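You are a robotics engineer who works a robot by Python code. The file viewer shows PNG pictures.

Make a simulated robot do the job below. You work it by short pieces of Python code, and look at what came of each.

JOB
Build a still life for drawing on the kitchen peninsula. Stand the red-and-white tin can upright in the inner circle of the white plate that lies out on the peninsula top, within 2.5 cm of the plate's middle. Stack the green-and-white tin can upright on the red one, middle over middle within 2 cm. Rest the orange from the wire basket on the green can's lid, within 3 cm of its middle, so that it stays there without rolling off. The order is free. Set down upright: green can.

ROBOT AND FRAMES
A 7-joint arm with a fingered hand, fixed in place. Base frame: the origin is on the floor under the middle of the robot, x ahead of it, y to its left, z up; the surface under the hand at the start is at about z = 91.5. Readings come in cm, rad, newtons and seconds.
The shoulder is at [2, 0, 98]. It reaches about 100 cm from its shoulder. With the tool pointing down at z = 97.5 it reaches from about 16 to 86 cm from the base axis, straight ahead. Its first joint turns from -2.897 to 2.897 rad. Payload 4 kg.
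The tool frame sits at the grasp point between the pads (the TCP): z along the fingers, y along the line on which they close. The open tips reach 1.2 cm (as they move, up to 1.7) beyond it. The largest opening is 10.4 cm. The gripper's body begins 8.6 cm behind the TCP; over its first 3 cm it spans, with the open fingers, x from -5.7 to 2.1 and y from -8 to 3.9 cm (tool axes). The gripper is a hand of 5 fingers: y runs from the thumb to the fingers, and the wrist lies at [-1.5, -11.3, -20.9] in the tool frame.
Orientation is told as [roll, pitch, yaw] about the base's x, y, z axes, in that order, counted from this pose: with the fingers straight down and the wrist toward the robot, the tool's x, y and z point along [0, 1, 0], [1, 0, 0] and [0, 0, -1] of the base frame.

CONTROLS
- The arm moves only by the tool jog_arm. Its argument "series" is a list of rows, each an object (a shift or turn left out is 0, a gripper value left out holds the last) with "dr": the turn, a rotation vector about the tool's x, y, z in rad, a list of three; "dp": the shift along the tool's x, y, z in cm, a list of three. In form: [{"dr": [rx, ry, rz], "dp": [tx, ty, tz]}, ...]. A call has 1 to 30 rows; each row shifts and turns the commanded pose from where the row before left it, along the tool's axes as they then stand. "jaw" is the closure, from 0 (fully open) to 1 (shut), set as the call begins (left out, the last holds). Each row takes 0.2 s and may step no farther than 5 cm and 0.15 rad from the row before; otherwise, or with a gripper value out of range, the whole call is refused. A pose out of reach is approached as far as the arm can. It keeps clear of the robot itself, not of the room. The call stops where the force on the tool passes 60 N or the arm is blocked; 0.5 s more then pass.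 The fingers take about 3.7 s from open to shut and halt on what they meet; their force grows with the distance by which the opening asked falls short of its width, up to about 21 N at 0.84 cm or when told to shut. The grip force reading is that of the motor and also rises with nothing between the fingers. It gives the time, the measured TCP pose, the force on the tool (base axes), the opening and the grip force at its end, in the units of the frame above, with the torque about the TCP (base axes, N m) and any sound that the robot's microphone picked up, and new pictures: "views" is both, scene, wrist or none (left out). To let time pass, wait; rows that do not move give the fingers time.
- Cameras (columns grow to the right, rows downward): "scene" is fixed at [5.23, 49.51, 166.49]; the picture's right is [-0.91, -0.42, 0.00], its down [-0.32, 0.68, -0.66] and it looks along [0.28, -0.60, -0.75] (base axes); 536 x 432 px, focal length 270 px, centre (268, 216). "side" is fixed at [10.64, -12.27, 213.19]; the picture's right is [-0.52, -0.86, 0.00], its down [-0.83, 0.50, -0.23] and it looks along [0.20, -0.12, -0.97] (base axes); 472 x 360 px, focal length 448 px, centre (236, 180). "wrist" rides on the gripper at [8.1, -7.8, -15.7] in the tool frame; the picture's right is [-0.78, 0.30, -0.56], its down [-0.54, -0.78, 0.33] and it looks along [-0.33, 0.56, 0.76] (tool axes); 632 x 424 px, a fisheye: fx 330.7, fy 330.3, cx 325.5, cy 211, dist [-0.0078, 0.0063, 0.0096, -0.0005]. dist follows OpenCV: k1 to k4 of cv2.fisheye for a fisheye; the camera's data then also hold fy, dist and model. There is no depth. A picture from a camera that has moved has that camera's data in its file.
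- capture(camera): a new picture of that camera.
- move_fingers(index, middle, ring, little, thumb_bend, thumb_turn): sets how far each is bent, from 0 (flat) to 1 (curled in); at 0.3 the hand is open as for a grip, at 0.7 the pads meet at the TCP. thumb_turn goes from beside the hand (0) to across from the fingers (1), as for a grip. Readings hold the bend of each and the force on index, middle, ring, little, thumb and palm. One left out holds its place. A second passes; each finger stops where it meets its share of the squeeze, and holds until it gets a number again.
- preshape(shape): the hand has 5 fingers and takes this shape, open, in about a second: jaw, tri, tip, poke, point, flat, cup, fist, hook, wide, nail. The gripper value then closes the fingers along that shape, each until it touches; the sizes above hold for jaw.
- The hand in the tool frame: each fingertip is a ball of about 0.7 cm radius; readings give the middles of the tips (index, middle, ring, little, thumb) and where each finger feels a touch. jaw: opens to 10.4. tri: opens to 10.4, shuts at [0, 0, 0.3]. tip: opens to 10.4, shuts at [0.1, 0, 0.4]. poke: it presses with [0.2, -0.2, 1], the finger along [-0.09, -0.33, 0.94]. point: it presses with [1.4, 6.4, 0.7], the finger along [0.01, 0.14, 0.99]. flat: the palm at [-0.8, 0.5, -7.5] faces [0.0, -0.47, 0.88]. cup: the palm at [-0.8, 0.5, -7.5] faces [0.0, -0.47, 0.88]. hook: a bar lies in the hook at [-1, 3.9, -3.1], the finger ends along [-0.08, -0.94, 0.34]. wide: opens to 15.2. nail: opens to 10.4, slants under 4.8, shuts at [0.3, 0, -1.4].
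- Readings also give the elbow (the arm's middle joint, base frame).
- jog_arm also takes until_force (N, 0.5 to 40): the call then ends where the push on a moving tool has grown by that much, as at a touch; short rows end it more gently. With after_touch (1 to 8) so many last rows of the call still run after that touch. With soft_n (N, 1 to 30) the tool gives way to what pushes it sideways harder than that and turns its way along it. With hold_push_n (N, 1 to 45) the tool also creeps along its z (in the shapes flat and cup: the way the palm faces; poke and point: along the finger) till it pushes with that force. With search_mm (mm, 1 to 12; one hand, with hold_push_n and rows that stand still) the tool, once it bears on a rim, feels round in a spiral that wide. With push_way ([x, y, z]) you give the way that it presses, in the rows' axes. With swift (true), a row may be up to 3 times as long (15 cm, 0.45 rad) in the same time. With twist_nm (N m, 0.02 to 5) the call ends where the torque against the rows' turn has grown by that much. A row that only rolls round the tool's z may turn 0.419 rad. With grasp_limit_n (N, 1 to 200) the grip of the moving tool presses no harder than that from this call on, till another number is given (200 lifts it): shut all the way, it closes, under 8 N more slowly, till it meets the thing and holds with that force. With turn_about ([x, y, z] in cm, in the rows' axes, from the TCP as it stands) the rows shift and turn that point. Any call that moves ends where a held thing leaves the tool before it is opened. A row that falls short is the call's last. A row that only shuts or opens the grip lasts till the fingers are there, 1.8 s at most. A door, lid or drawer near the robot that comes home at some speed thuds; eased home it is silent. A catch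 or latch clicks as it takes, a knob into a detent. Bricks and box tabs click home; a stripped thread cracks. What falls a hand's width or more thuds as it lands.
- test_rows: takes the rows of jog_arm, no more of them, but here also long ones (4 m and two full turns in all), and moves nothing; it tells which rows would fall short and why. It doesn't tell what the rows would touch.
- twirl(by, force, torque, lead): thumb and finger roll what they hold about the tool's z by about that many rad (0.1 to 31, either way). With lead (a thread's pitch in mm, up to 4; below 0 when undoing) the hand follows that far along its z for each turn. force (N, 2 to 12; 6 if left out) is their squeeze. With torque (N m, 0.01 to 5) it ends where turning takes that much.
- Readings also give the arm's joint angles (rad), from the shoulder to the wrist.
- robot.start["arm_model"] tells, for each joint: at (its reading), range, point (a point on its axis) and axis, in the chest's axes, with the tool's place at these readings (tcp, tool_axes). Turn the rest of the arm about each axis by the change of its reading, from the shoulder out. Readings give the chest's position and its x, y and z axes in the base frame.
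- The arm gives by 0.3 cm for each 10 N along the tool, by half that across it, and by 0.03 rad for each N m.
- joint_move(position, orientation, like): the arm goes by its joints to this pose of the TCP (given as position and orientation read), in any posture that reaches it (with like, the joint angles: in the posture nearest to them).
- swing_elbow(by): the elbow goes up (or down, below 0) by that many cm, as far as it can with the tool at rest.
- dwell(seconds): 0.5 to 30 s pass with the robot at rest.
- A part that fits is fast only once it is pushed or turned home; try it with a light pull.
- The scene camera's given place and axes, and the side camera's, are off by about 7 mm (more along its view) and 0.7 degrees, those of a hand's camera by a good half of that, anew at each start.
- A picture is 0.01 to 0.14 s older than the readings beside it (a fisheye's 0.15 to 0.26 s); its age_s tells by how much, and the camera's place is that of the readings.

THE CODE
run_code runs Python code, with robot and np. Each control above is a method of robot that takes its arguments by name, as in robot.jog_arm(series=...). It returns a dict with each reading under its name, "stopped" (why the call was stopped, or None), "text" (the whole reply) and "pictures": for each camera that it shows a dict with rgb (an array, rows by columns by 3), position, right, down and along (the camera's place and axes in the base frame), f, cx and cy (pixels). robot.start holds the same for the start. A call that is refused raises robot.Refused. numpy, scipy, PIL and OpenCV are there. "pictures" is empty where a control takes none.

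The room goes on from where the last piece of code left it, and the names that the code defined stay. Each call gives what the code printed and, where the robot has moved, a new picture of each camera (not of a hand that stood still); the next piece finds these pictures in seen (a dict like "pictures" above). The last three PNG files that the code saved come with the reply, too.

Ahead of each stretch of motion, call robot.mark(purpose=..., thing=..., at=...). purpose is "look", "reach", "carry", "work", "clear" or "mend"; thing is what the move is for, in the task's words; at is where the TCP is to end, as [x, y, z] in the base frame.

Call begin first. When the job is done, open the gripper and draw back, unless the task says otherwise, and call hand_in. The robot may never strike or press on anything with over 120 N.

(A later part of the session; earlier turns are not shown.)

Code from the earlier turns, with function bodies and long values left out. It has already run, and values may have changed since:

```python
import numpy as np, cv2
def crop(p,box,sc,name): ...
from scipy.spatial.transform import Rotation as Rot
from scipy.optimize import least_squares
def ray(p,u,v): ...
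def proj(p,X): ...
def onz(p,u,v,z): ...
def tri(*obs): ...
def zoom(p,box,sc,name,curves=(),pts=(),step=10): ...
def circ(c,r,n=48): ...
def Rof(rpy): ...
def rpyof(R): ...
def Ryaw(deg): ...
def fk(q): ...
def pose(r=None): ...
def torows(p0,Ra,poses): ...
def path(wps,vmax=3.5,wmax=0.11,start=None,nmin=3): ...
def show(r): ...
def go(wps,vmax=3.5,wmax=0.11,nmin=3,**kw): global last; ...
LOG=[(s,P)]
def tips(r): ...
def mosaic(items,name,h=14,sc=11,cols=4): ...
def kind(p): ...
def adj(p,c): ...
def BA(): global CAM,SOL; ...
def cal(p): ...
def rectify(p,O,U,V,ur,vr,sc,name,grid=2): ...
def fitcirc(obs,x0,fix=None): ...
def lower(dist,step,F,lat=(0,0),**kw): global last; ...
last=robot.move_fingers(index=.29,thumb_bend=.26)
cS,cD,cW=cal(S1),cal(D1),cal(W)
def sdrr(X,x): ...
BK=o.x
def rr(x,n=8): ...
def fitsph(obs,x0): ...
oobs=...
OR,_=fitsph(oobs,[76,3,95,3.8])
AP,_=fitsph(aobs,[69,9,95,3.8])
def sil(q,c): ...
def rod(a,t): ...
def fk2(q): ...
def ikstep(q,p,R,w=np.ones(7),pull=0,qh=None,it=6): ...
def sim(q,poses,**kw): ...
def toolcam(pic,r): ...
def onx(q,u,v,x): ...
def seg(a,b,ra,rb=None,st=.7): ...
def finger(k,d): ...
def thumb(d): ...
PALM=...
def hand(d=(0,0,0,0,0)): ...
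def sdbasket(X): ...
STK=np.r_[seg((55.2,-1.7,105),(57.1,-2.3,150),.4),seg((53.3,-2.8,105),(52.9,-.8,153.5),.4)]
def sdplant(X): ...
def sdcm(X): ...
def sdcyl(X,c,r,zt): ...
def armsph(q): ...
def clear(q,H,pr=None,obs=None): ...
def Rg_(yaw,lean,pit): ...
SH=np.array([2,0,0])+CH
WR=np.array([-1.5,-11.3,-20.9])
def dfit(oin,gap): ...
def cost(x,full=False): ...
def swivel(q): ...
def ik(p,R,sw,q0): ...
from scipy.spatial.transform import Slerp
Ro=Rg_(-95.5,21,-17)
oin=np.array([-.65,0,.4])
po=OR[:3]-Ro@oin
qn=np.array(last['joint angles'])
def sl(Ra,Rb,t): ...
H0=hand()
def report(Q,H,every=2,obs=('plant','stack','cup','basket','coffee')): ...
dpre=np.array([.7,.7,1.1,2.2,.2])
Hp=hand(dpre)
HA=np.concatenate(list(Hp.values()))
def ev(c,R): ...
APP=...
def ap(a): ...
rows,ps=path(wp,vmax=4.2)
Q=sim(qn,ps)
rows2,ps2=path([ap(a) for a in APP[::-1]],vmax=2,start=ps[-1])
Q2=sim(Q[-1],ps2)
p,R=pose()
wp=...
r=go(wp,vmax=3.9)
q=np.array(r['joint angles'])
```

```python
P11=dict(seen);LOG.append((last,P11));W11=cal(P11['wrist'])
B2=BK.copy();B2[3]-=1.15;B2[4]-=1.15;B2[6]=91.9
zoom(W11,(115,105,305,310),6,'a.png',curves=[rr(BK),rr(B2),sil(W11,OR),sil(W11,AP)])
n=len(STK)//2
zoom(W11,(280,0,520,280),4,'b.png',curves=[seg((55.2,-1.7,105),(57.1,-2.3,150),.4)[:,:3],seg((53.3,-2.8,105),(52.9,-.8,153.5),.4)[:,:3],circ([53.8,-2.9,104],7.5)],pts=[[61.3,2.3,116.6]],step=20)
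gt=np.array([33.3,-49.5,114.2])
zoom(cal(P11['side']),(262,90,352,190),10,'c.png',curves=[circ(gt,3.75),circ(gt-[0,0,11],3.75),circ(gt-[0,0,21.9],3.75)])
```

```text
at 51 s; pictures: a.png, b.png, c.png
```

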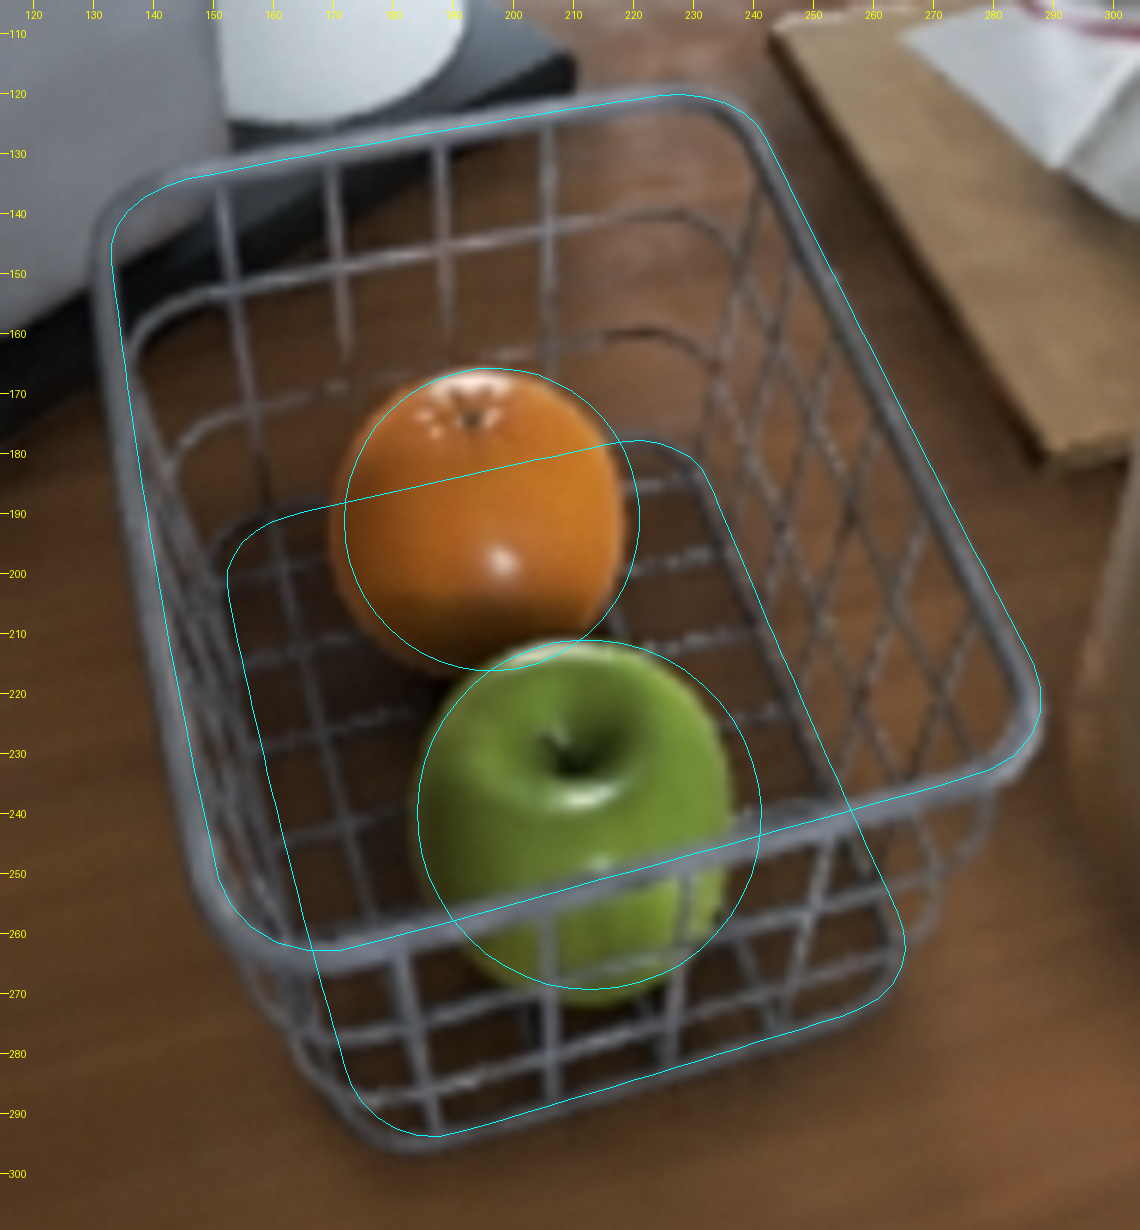

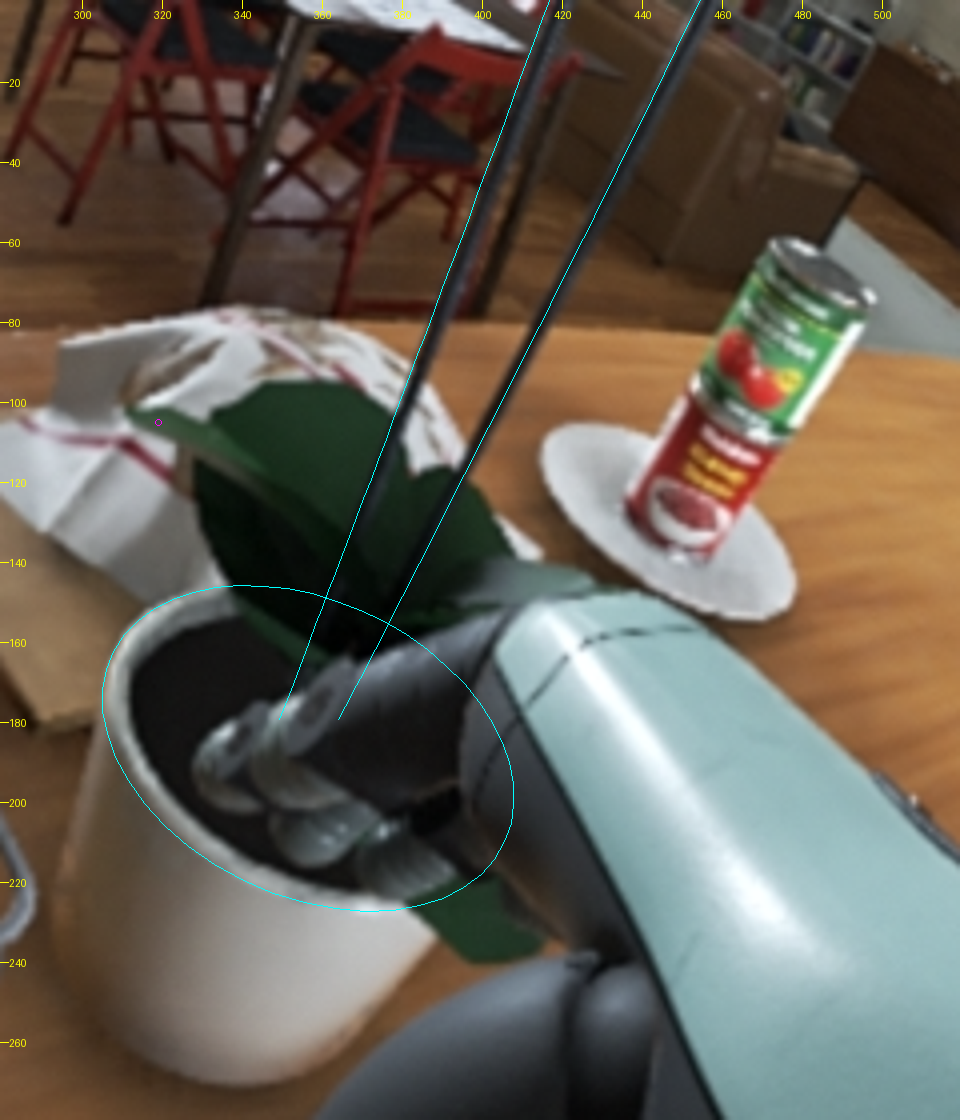

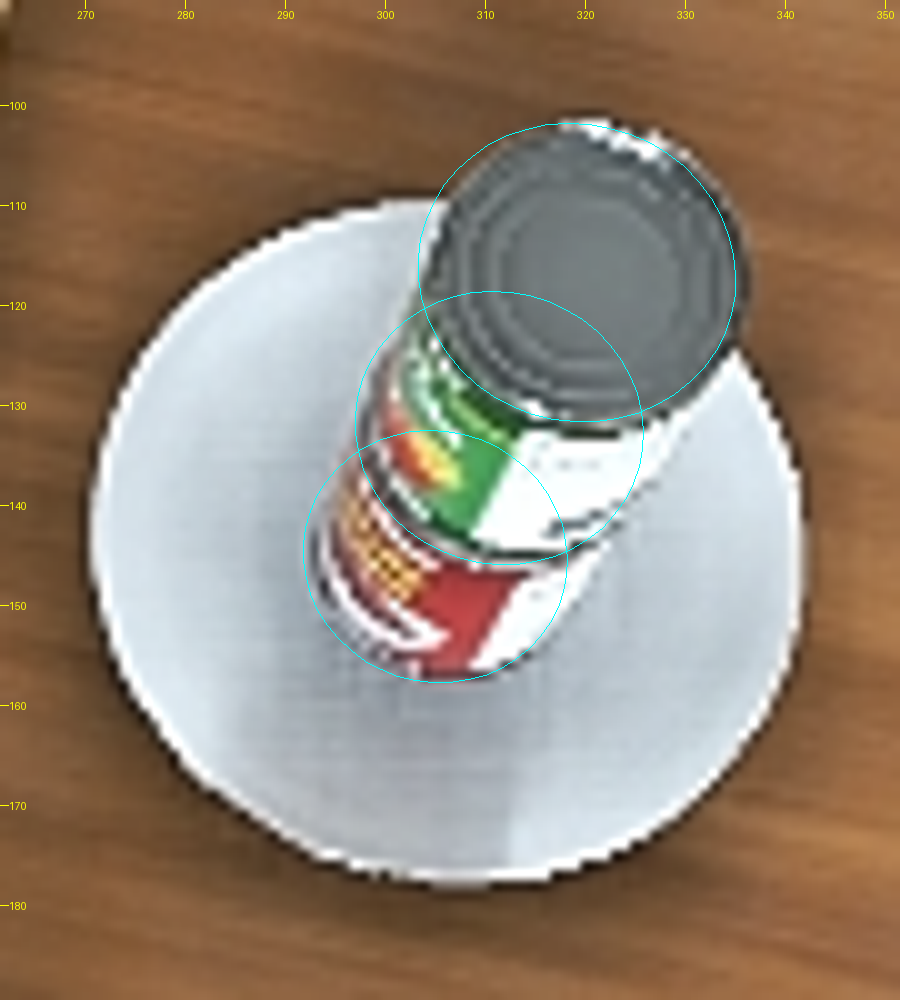

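```python
OR=np.array([76.0,3.1,95.7,3.8]);AP[:3]=[69.75,9.5,95.3];BK[:2]=[72.87,6.33]
last=robot.move_fingers(index=.35,middle=.35,ring=.38,little=.47,thumb_bend=.31);print(last['fingertips'],last['bend'])
wp=[ap(a) for a in APP[::-1][:4]]
rows,ps=path(wp,vmax=2.6);Q=sim(np.array(last['joint angles']),ps)
m=min(min(v[0] for v in clear(q,Hp).values()) for q in Q);print(m)
if m>2:
    r=go(wp,vmax=2.6,views='wrist');print(wp[-1][0],rpyof(wp[-1][1]))
    q=np.array(r['joint angles']);print(swivel(q),clear(q,Hp))
    w=cal(r['pictures']['wrist']);B2=BK.copy();B2[3]-=1.15;B2[4]-=1.15;B2[6]=91.9
    zoom(w,(170,90,500,424),3,'a.png',curves=[rr(BK),rr(B2),sil(w,OR),sil(w,AP)],pts=tips(r),step=20)
```

```text
[[0.6, 5.21, 0.43], [-1.11, 5.3, 0.4], [-2.82, 4.96, -0.13], [-4.37, 4.48, -1.29], [-0.27, -5.76, 0.21]] [0.35, 0.35, 0.38, 0.42, 0.33, 0.99]
2.4
t: 54.9
position: [74.9, 4.71, 106.37]
orientation: [0.456, -0.187, -1.732]
ft_force: [0.2, 0.5, -0.5]
moment: [0.03, -0.04, 0.01]
opening: 9.61
grasp_force: 0.0
shape: fingers
bend: [0.35, 0.35, 0.38, 0.42, 0.33, 0.99]
finger forces: [0.0, 0.1, 0.0, 0.1, 0.0, 0.1]
fingertips: [[0.6, 5.21, 0.43], [-1.11, 5.3, 0.4], [-2.67, 4.87, -0.01], [-4.37, 4.48, -1.29], [-0.27, -5.76, 0.21]]
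joint angles: [-0.442, 0.935, -0.407, 0.635, -0.609, 1.524, 2.056]
elbow: [29.48, 13.34, 120.48]
joints allow a turn about the tool's z of: [0.349, -3.665]
chest position: [-0.05, 0.0, 97.97]
chest axes: [[1.0, 0.0, 0.0], [0.0, 1.0, 0.0], [0.0, 0.0, 1.0]]
[ 74.81749542   4.95417363 106.33660254] [ 0.46255007 -0.18797484 -1.73351989]
19.74209954719211 {'basket': (2.5, 't'), 'plant': (4.4, 'palm'), 'coffee': (14.0, 'i'), 'apple': (6.8, 't'), 'cup': (15.4, 'wrist'), 'bottle': (14.8, 'cam'), 'stack': (48.3, 'upper'), 'wall': (23.2, 'cam')}
at 55 s; pictures: scene, wrist, side, a.png
```

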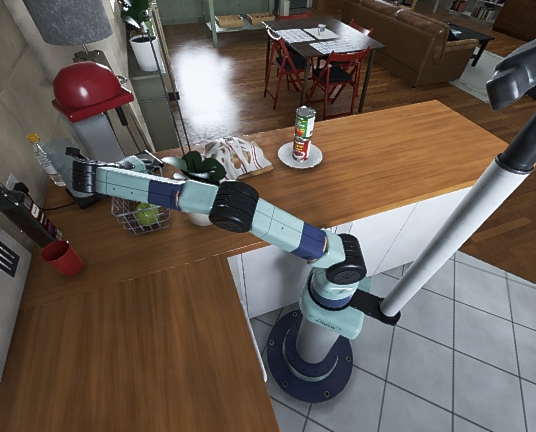

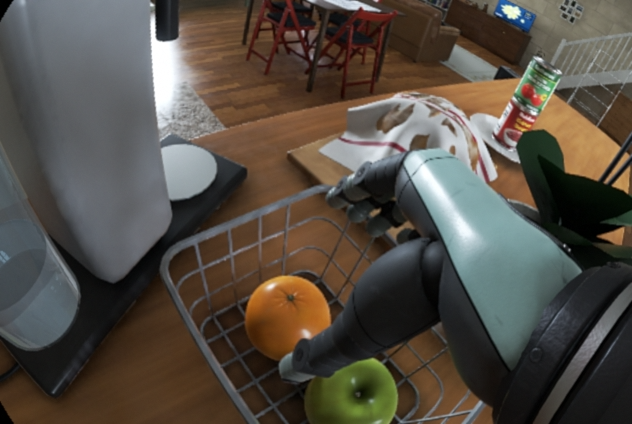

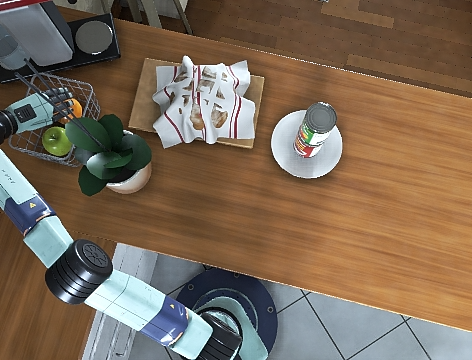

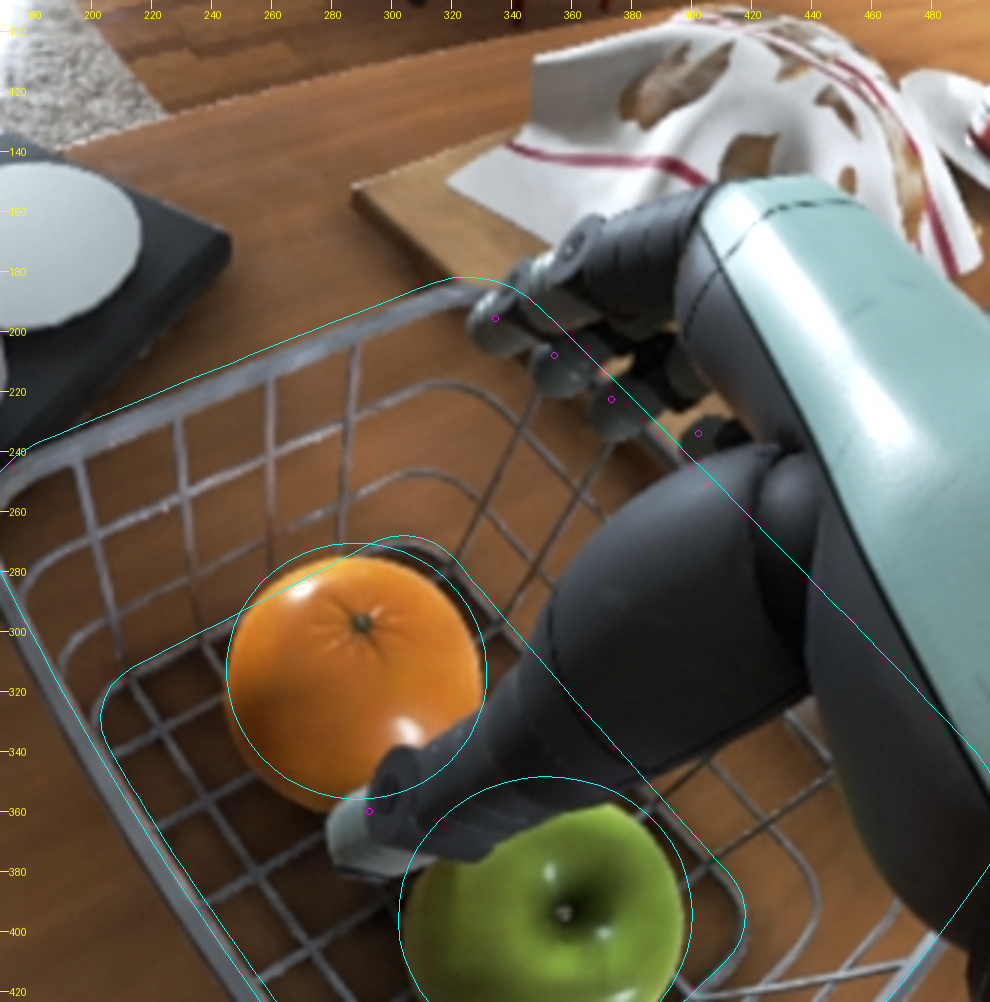

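```python
P12=dict(seen);LOG.append((last,P12));W12=cal(P12['wrist'])
def oedge(q,c,skip=None):
    hsv=cv2.cvtColor(q['rgb'],cv2.COLOR_RGB2HSV)
    return hsv
zoom(W12,(150,170,410,424),5,'a.png')
zoom(cal(P12['side']),(0,60,160,240),7,'b.png',pts=tips(last))
```

```text
at 55 s; pictures: a.png, b.png
```

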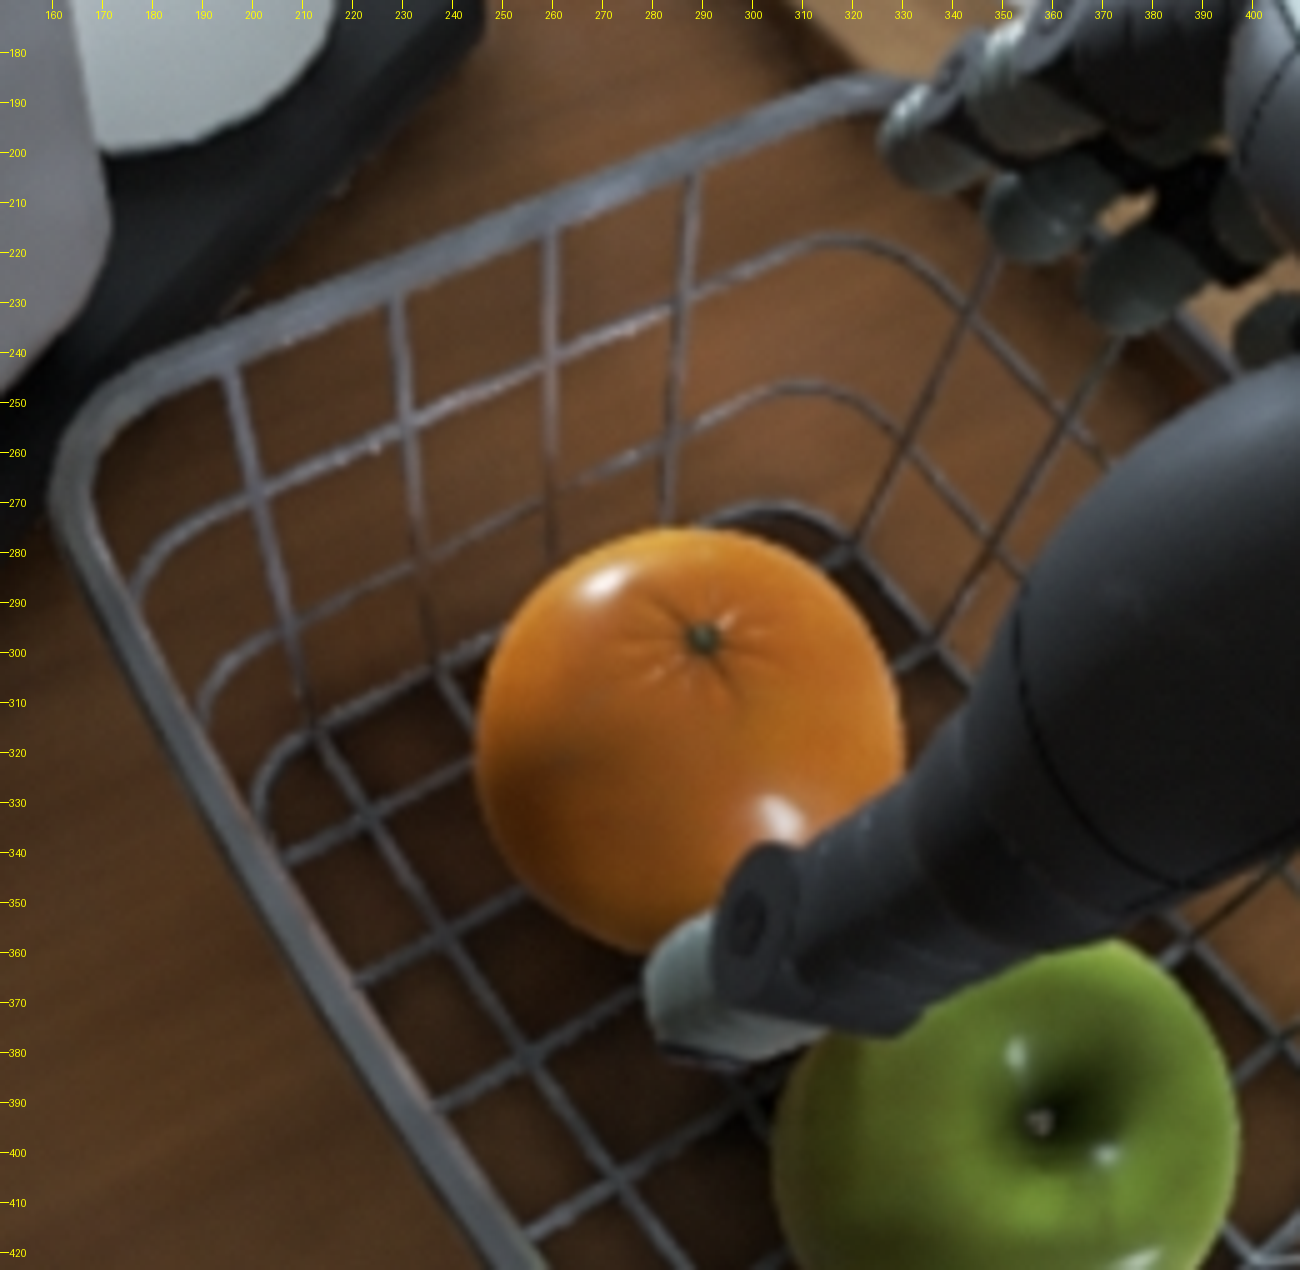

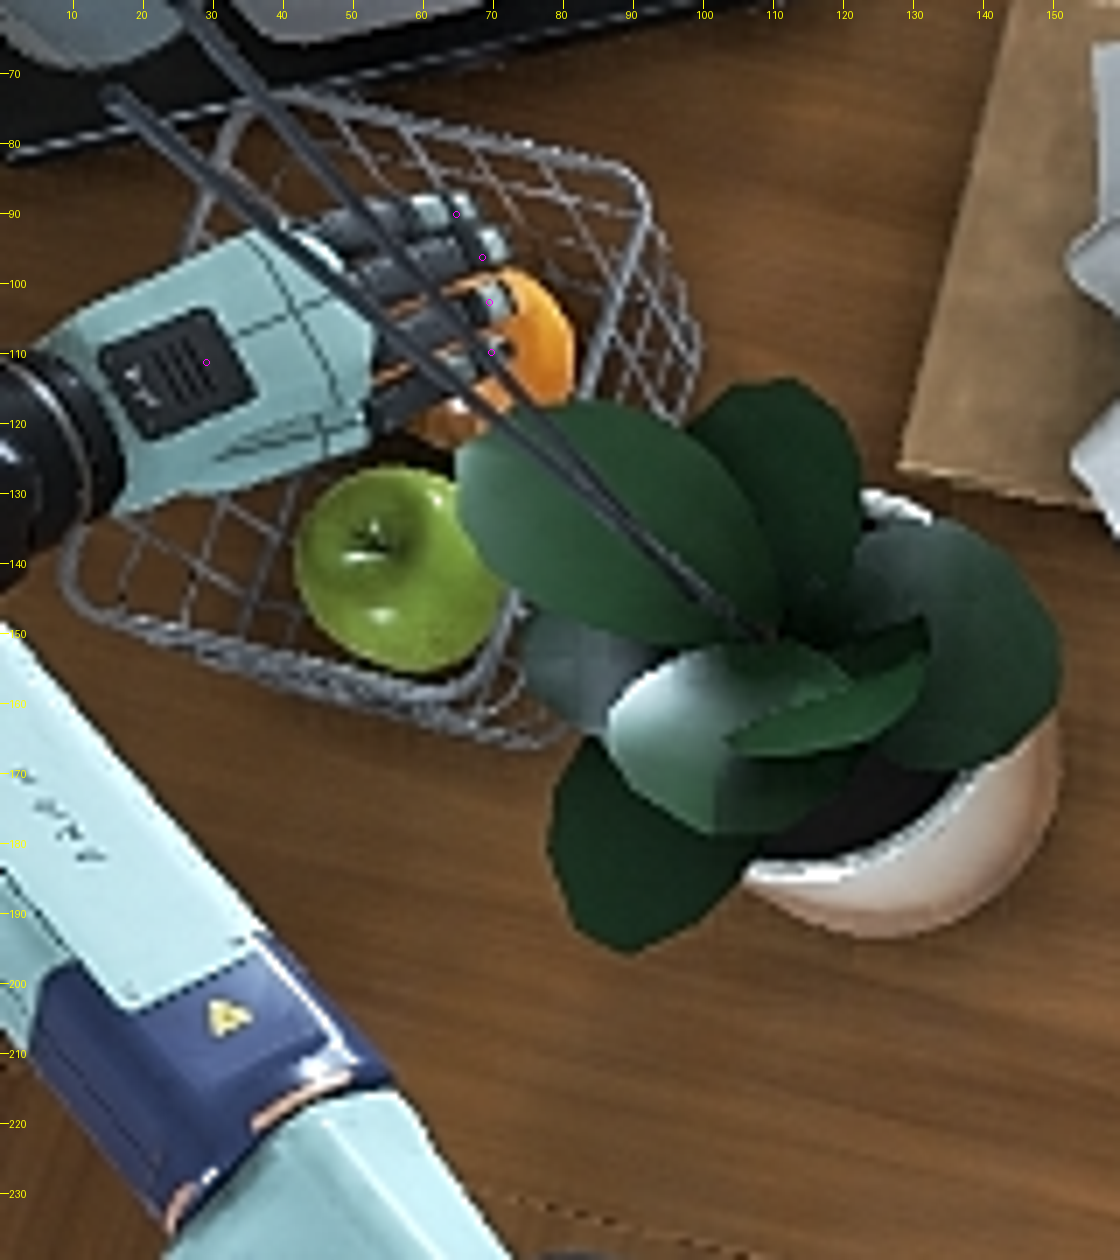

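```python
e12=[(244,320),(247,303),(256,288),(270,278),(287,274.7),(303,278),(318,289),(327,304),(330.5,320),(248,337),(260,352),(276,360)]
e11=[(169.2,192),(173,178),(181,169.5),(193,165.8),(206,169),(215,179),(219,192),(215,206),(173,206),(181,214.5),(189,217.7)]
r12=[(320,188),(290,199.5),(260,211.5),(228,225),(196,239),(175,248.5),(164,266),(172,289),(190,320),(210,355),(232,391),(250,418),(390,240),(476,410)]
r11=[(228,120.5),(205,124.5),(170,130),(148,134),(135,139),(131,150),(136,185),(143,225),(150,254),(164,264.5),(200,257),(250,243),(280,233.5),(286.5,222),(270,187),(250,145),(240,127)]
for nm,a,b in(('cal',W11,W12),('nom',P11['wrist'],P12['wrist'])):
    print(nm,fitsph([(a,e11),(b,e12)],OR),fitsph([(a,e11),(b,e12)]+oobs[:2],OR),tri((a,193,174),(b,290,297.3)))
    o=least_squares(lambda x:[sdrr(onz(q,u,v,x[6]),x)[0] for q,e in((a,r11),(b,r12)) for u,v in e],BK);print(o.x.round(2),o.fun.std())
```

```text
cal (array([75.99,  3.55, 95.94,  3.8 ]), 0.15) (array([76.13,  2.96, 95.17,  3.87]), 0.21) (array([76.15,  3.28, 99.48]), [0.21, 0.21])
[ 72.68   6.69  -0.79  10.53   8.11   1.58 103.59] 0.18229600116119615
nom (array([76.16,  3.51, 96.19,  3.79]), 0.1) (array([76.26,  2.89, 95.25,  3.87]), 0.21) (array([76.35,  3.24, 99.7 ]), [0.13, 0.13])
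[ 72.88   6.61  -0.78  10.52   8.08   1.69 103.74] 0.1515940948613016
at 55 s; pictures: none, as the robot has not moved
```

```python
OR=np.array([76.08,3.45,95.9,3.8]);BK=np.array([72.78,6.62,-.79,10.55,8.1,1.7,103.6]);AP[:3]=[69.7,9.85,95.5]
Hp=hand([.6,.6,1.0,1.2,.25]);HA=np.concatenate(list(Hp.values()))
wp=[ap(a) for a in APP[:4][::-1]]
for a in APP[:4]: print({k:round(float(v),1) for k,v in ev(OR[:3]+a[:3],Rg_(*a[3:])).items()},clear(None,Hp,ap(a),['basket']))
rows,ps=path(wp,vmax=.7);t=robot.test_rows(series=rows);print(len(rows),t['text'])
m=min(clear(None,Hp,x,['basket'])['basket'][0] for x in ps);print(m)
if m>.3 and 'every row is in reach' in t['text']:
    r=go(wp,vmax=.7,until_force=5,views='wrist');print(wp[-1][0],rpyof(wp[-1][1]))
    w=cal(r['pictures']['wrist'])
    zoom(w,(170,90,500,424),3,'a.png',curves=[rr(BK),sil(w,OR)],pts=tips(r),step=20)
```

```text
{'b': 0.7, 'o': 0.8, 'a': 2.4, 'pl': 7.3, 'ob': 1.1, 'oa': 1.2, 'D': 73.3} {'basket': (0.7, 'i')}
{'b': 0.8, 'o': 1.2, 'a': 3.2, 'pl': 6.9, 'ob': 1.3, 'oa': 1.6, 'D': 73.3} {'basket': (0.8, 'i')}
{'b': 1.0, 'o': 1.9, 'a': 3.8, 'pl': 6.3, 'ob': 1.7, 'oa': 2.1, 'D': 73.1} {'basket': (1.0, 'l')}
{'b': 1.2, 'o': 4.3, 'a': 5.0, 'pl': 5.3, 'ob': 2.8, 'oa': 3.1, 'D': 72.5} {'basket': (1.2, 'l')}
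17 every row is in reach
fingertips at the last pose, as now bent (base frame): [[76.2, -1.6, 97.9], [74.7, -1.5, 97.3], [73.1, -0.8, 96.9], [71.2, 0.1, 97.4], [77.5, 9.0, 94.7]]
0.7
t: 59.6
position: [76.61, 3.51, 96.64]
orientation: [0.385, -0.279, -1.778]
ft_force: [0.3, 0.3, -0.1]
moment: [-0.03, 0.01, 0.01]
opening: 9.61
grasp_force: 0.1
shape: fingers
bend: [0.35, 0.35, 0.38, 0.42, 0.33, 0.99]
finger forces: [0.0, 0.0, 0.1, 0.0, 0.0, 0.1]
fingertips: [[0.6, 5.21, 0.43], [-1.11, 5.3, 0.4], [-2.67, 4.87, -0.01], [-4.37, 4.48, -1.29], [-0.27, -5.76, 0.21]]
joint angles: [-0.408, 1.141, -0.424, 0.529, -0.609, 1.573, 2.087]
elbow: [33.59, 13.64, 113.69]
joints allow a turn about the tool's z of: [0.175, -3.665]
chest position: [-0.05, 0.0, 97.97]
chest axes: [[1.0, 0.0, 0.0], [0.0, 1.0, 0.0], [0.0, 0.0, 1.0]]
[76.55879012  3.52138734 96.49005413] [ 0.38171567 -0.27646074 -1.77591823]
at 60 s; pictures: scene, wrist, side, a.png
```

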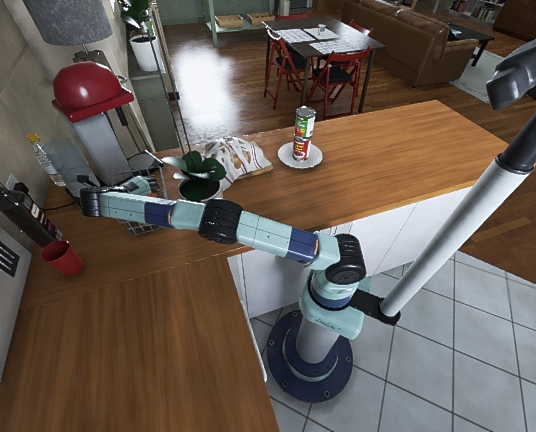

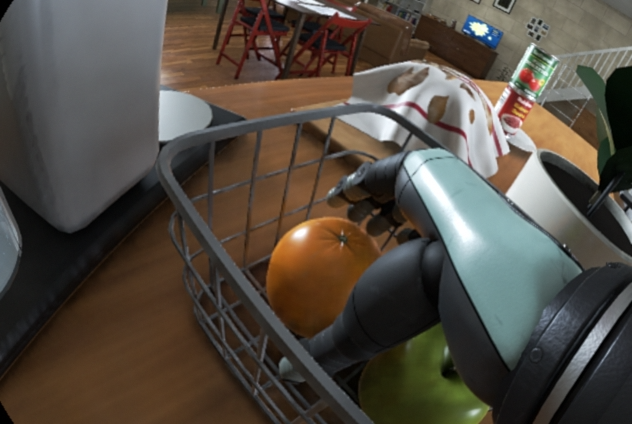

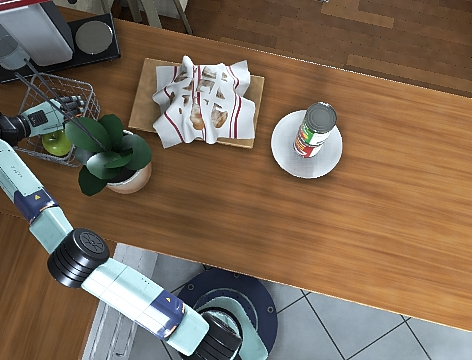

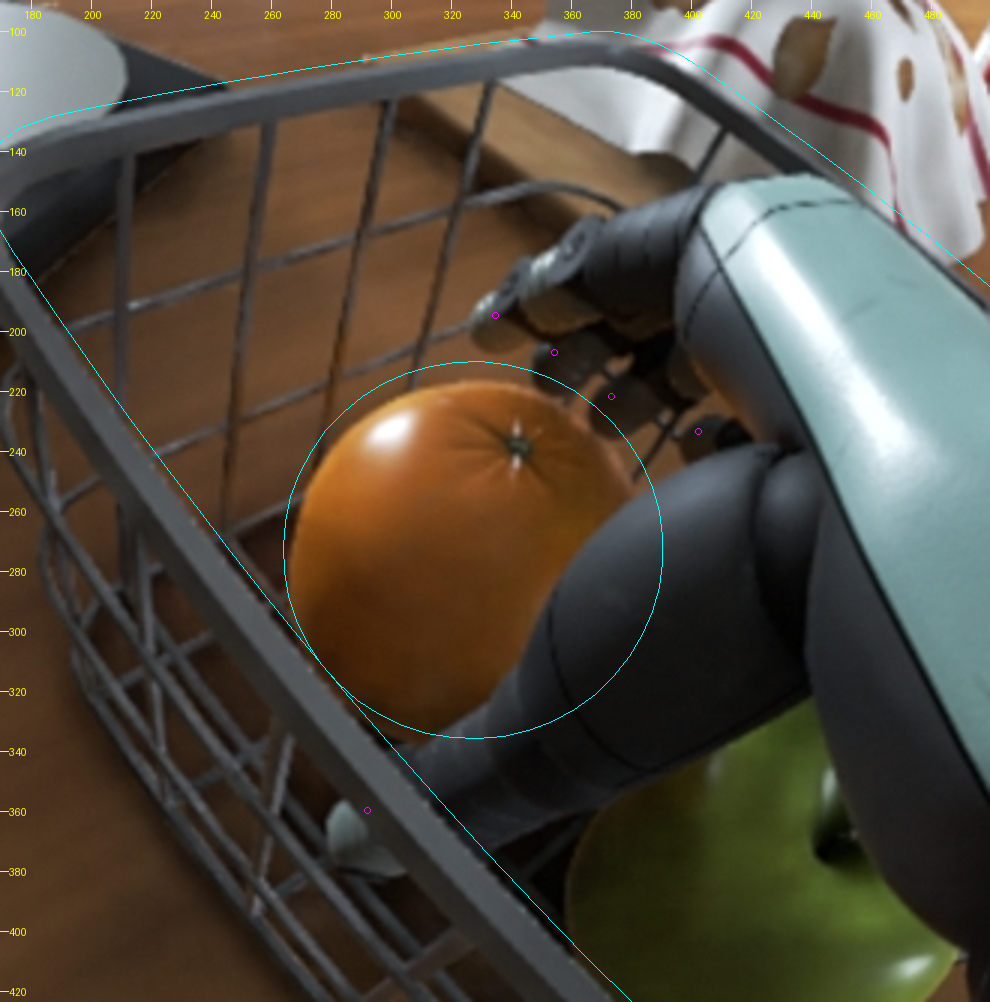

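```python
P13=dict(seen);r13=last;LOG.append((last,P13));W13=cal(P13['wrist'])
e13=[(266,285),(269,263),(280,241),(298,224),(327,216.3),(348,219.5),(366,231),(381,251),(270,306),(282,324),(300,336)]
p,R=pose()
for nm,a,b,c in(('cal',W11,W12,W13),('nom',P11['wrist'],P12['wrist'],P13['wrist'])):
    o=fitsph([(a,e11),(b,e12),(c,e13)],OR);print(nm,o,R.T@(o[0][:3]-p),tri((a,193,174),(b,290,297.3),(c,342,238.5)))
    o=fitsph([(b,e12),(c,e13)],OR);print(nm,o,R.T@(o[0][:3]-p),tri((b,290,297.3),(c,342,238.5)))
for dz in(0,.3,.6): print(clear(None,Hp,(p+R[:,2]*dz,R),['basket','apple']),clear(None,Hp,(p-[0,0,dz],R),['basket','apple']),clear(None,{'palm':PALM},(p-[0,0,dz],R),['basket']))
```

```text
cal (array([76.01,  3.48, 95.63,  3.81]), 0.17) [-0.9189146  -0.13126388  0.72067034] (array([76.2 ,  3.17, 99.11]), [0.34, 0.12, 0.23])
cal (array([75.98,  3.52, 95.41,  3.81]), 0.08) [-1.02976825 -0.22354833  0.8941496 ] (array([76.18,  3.19, 98.84]), [0.04, 0.04])
nom (array([76.2 ,  3.41, 95.86,  3.8 ]), 0.15) [-0.65324682 -0.0396455   0.59849547] (array([76.42,  3.1 , 99.31]), [0.26, 0.06, 0.21])
nom (array([76.13,  3.27, 95.45,  3.83]), 0.07) [-0.85372647 -0.0070058   0.98752318] (array([76.35,  2.96, 98.9 ]), [0.03, 0.03])
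{'basket': (0.6, 'i'), 'apple': (2.4, 't')} {'basket': (0.6, 'i'), 'apple': (2.4, 't')} {'basket': (0.9, 'palm')}
{'basket': (0.5, 'i'), 'apple': (2.4, 't')} {'basket': (0.6, 'i'), 'apple': (2.3, 't')} {'basket': (0.7, 'palm')}
{'basket': (0.3, 'i'), 'apple': (2.3, 't')} {'basket': (0.5, 'palm'), 'apple': (2.1, 't')} {'basket': (0.5, 'palm')}
at 60 s; pictures: none, as the robot has not moved
```

```python
p,R=pose()
r=go([(p+[-.1,0,-.45],R)],vmax=.3,nmin=3,jaw=.13,grasp_limit_n=10)
if r['stopped'] is None:
    last=robot.jog_arm(series=[{'dp':[0,0,0]}]*3,jaw=1,grasp_limit_n=10,views='wrist');print(last['text'])
    w=cal(last['pictures']['wrist']);OR=np.array([76.0,3.5,95.45,3.8])
    zoom(w,(220,140,450,400),4,'a.png',curves=[sil(w,OR)],pts=tips(last),step=20)
```

```text
t: 60.6
position: [76.56, 3.5, 96.2]
orientation: [0.385, -0.281, -1.779]
ft_force: [0.6, 0.2, -1.2]
moment: [-0.03, -0.04, 0.01]
opening: 9.09
grasp_force: 0.0
shape: jaw
bend: [0.35, 0.35, 0.35, 0.36, 0.36, 0.98]
finger forces: [0.0, 0.0, 0.0, 0.0, 0.1, 0.0]
fingertips: [[0.66, 5.19, 0.39], [-1.11, 5.3, 0.4], [-2.7, 5.28, 0.15], [-4.25, 5.16, -1.54], [0.0, -5.23, 0.32]]
joint angles: [-0.412, 1.14, -0.426, 0.546, -0.609, 1.562, 2.098]
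elbow: [33.48, 13.72, 113.87]
joints allow a turn about the tool's z of: [0.175, -3.665]
chest position: [-0.05, 0.0, 97.97]
chest axes: [[1.0, 0.0, 0.0], [0.0, 1.0, 0.0], [0.0, 0.0, 1.0]]
t: 62.8
position: [76.58, 3.47, 96.19]
orientation: [0.386, -0.279, -1.779]
ft_force: [0.6, -0.6, -0.4]
mean force: [-0.1, 0.01, 0.01]
moment: [-0.02, 0.03, 0.0]
opening: 6.57
grasp_force: 10.4
shape: jaw
bend: [0.44, 0.43, 0.46, 0.48, 0.46, 0.99]
finger forces: [3.7, 2.7, 1.1, 0.0, 7.7, 0.1]
fingertips: [[0.62, 4.08, 0.43], [-1.06, 4.22, 0.39], [-2.71, 3.8, 0.09], [-4.31, 3.94, -1.2], [0.02, -3.93, 0.31]]
touch: [[0.52, 3.58, 0.38], [-0.97, 3.7, 0.43], [-2.37, 3.42, 0.15], -, [-0.06, -3.4, 0.39]]
joint angles: [-0.412, 1.141, -0.424, 0.545, -0.609, 1.562, 2.098]
elbow: [33.51, 13.75, 113.67]
joints allow a turn about the tool's z of: [0.175, -3.665]
chest position: [-0.05, 0.0, 97.97]
chest axes: [[1.0, 0.0, 0.0], [0.0, 1.0, 0.0], [0.0, 0.0, 1.0]]
at 63 s; pictures: scene, wrist, side, a.png
```

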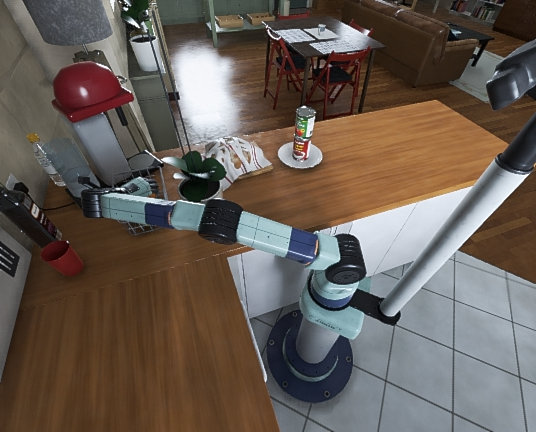

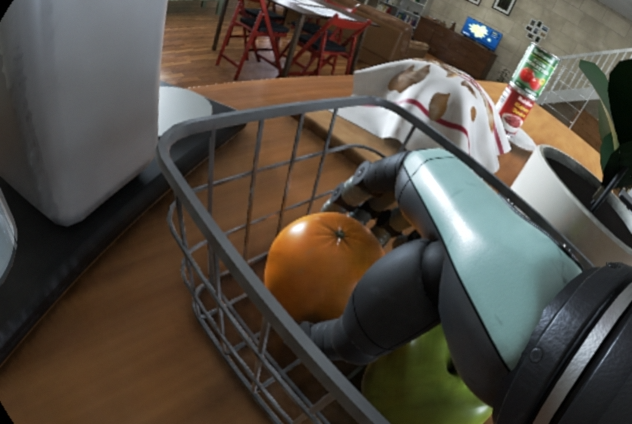

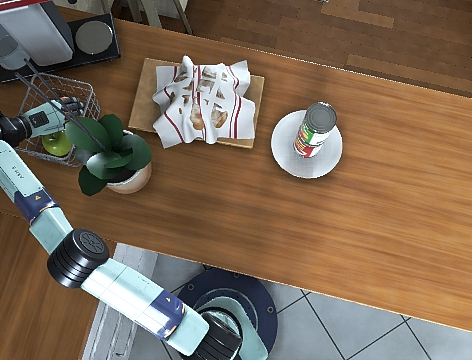

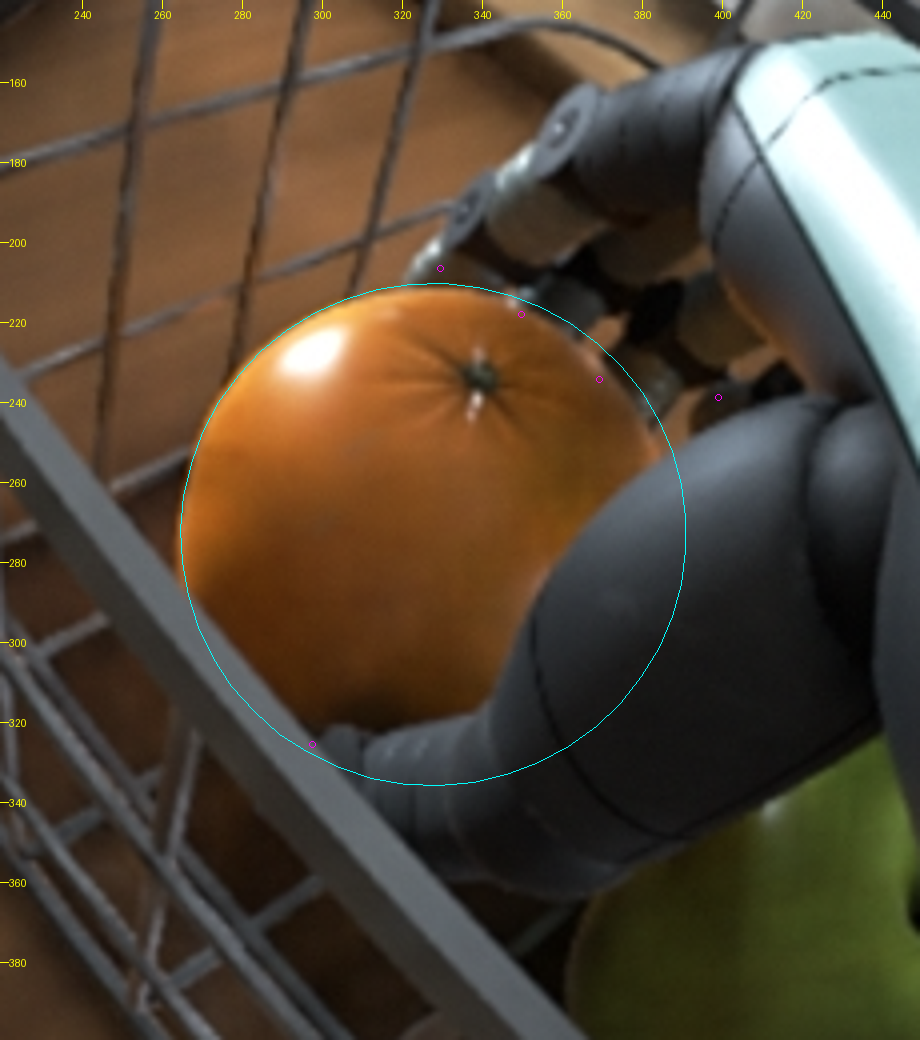

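```python
P14=dict(seen);r14=last;LOG.append((last,P14));pG,RG_=pose()
oin=np.array([-.65,.05,.5]);OR[:3]=pG+RG_@oin;print(OR)
Hc=hand([1.7,1.7,2.1,1.7,2.1]);Hc['orange']=np.array([[*oin,3.8]])
gt=np.array([33.2,-49.65,114.2])
wp=[ap(a) for a in APP[1:6]]
rows,ps=path(wp,vmax=1.7);Q=sim(np.array(last['joint angles']),ps);report(Q,Hc,obs=('plant','basket','apple','cup'))
robot.mark(purpose='carry',thing='orange',at=[float(x) for x in gt+[0,0,3.6]-RG_@oin])
r=go(wp,vmax=1.7,views='wrist')
w=cal(r['pictures']['wrist']);p,R=pose()
zoom(w,(220,140,450,400),4,'a.png',curves=[sil(w,np.r_[p+R@oin,3.8])],pts=tips(last),step=20)
```

```text
[76.12477359  3.31778351 95.52321739  3.8       ]
0 [77.  3. 97.] [-0.41  1.13 -0.42  0.54 -0.61  1.56  2.09] el [ 34.  14. 114.] sw 22 {'plant': (4.2, 'fore'), 'basket': (0.9, 'orange'), 'apple': (1.4, 'orange'), 'cup': (6.4, 'wrist')}
2 [ 76.   4. 100.] [-0.41  1.09 -0.42  0.55 -0.6   1.56  2.08] el [ 33.  13. 116.] sw 22 {'plant': (4.2, 'fore'), 'basket': (1.3, 'l'), 'apple': (1.8, 'orange'), 'cup': (8.7, 'wrist')}
4 [ 76.   4. 103.] [-0.43  1.01 -0.42  0.61 -0.6   1.53  2.08] el [ 31.  13. 118.] sw 21 {'plant': (4.8, 'fore'), 'basket': (1.4, 'l'), 'apple': (2.7, 'orange'), 'cup': (11.8, 'wrist')}
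6 [ 75.   5. 106.] [-0.45  0.95 -0.42  0.63 -0.6   1.52  2.07] el [ 30.  13. 120.] sw 20 {'plant': (4.8, 'palm'), 'basket': (2.6, 'l'), 'apple': (4.0, 'orange')}
8 [ 74.   6. 109.] [-0.47  0.9  -0.42  0.64 -0.61  1.53  2.05] el [ 29.  13. 122.] sw 20 {'plant': (4.4, 'palm'), 'basket': (4.7, 'r'), 'apple': (5.7, 'orange')}
10 [ 74.   7. 110.] [-0.48  0.88 -0.42  0.64 -0.61  1.54  2.04] el [ 28.  13. 122.] sw 20 {'plant': (4.3, 'palm'), 'basket': (5.3, 'orange'), 'apple': (6.6, 'orange')}
t: 65.4
position: [73.54, 6.67, 109.54]
orientation: [0.475, -0.174, -1.712]
ft_force: [-0.2, -0.4, -1.2]
moment: [0.01, 0.02, -0.01]
opening: 6.56
grasp_force: 10.4
shape: jaw
bend: [0.44, 0.43, 0.47, 0.48, 0.46, 0.99]
finger forces: [3.5, 2.5, 1.3, 0.0, 7.8, 0.0]
fingertips: [[0.62, 4.08, 0.43], [-1.06, 4.22, 0.39], [-2.71, 3.8, 0.09], [-4.31, 3.94, -1.2], [0.02, -3.93, 0.31]]
touch: [[0.5, 3.6, 0.39], [-1.0, 3.67, 0.39], [-2.43, 3.28, 0.16], -, [-0.11, -3.38, 0.38]]
joint angles: [-0.487, 0.876, -0.428, 0.66, -0.6, 1.536, 2.044]
elbow: [27.73, 13.9, 122.29]
joints allow a turn about the tool's z of: [0.349, -3.665]
chest position: [-0.05, 0.0, 97.97]
chest axes: [[1.0, 0.0, 0.0], [0.0, 1.0, 0.0], [0.0, 0.0, 1.0]]
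at 65 s; pictures: scene, wrist, side, a.png
```

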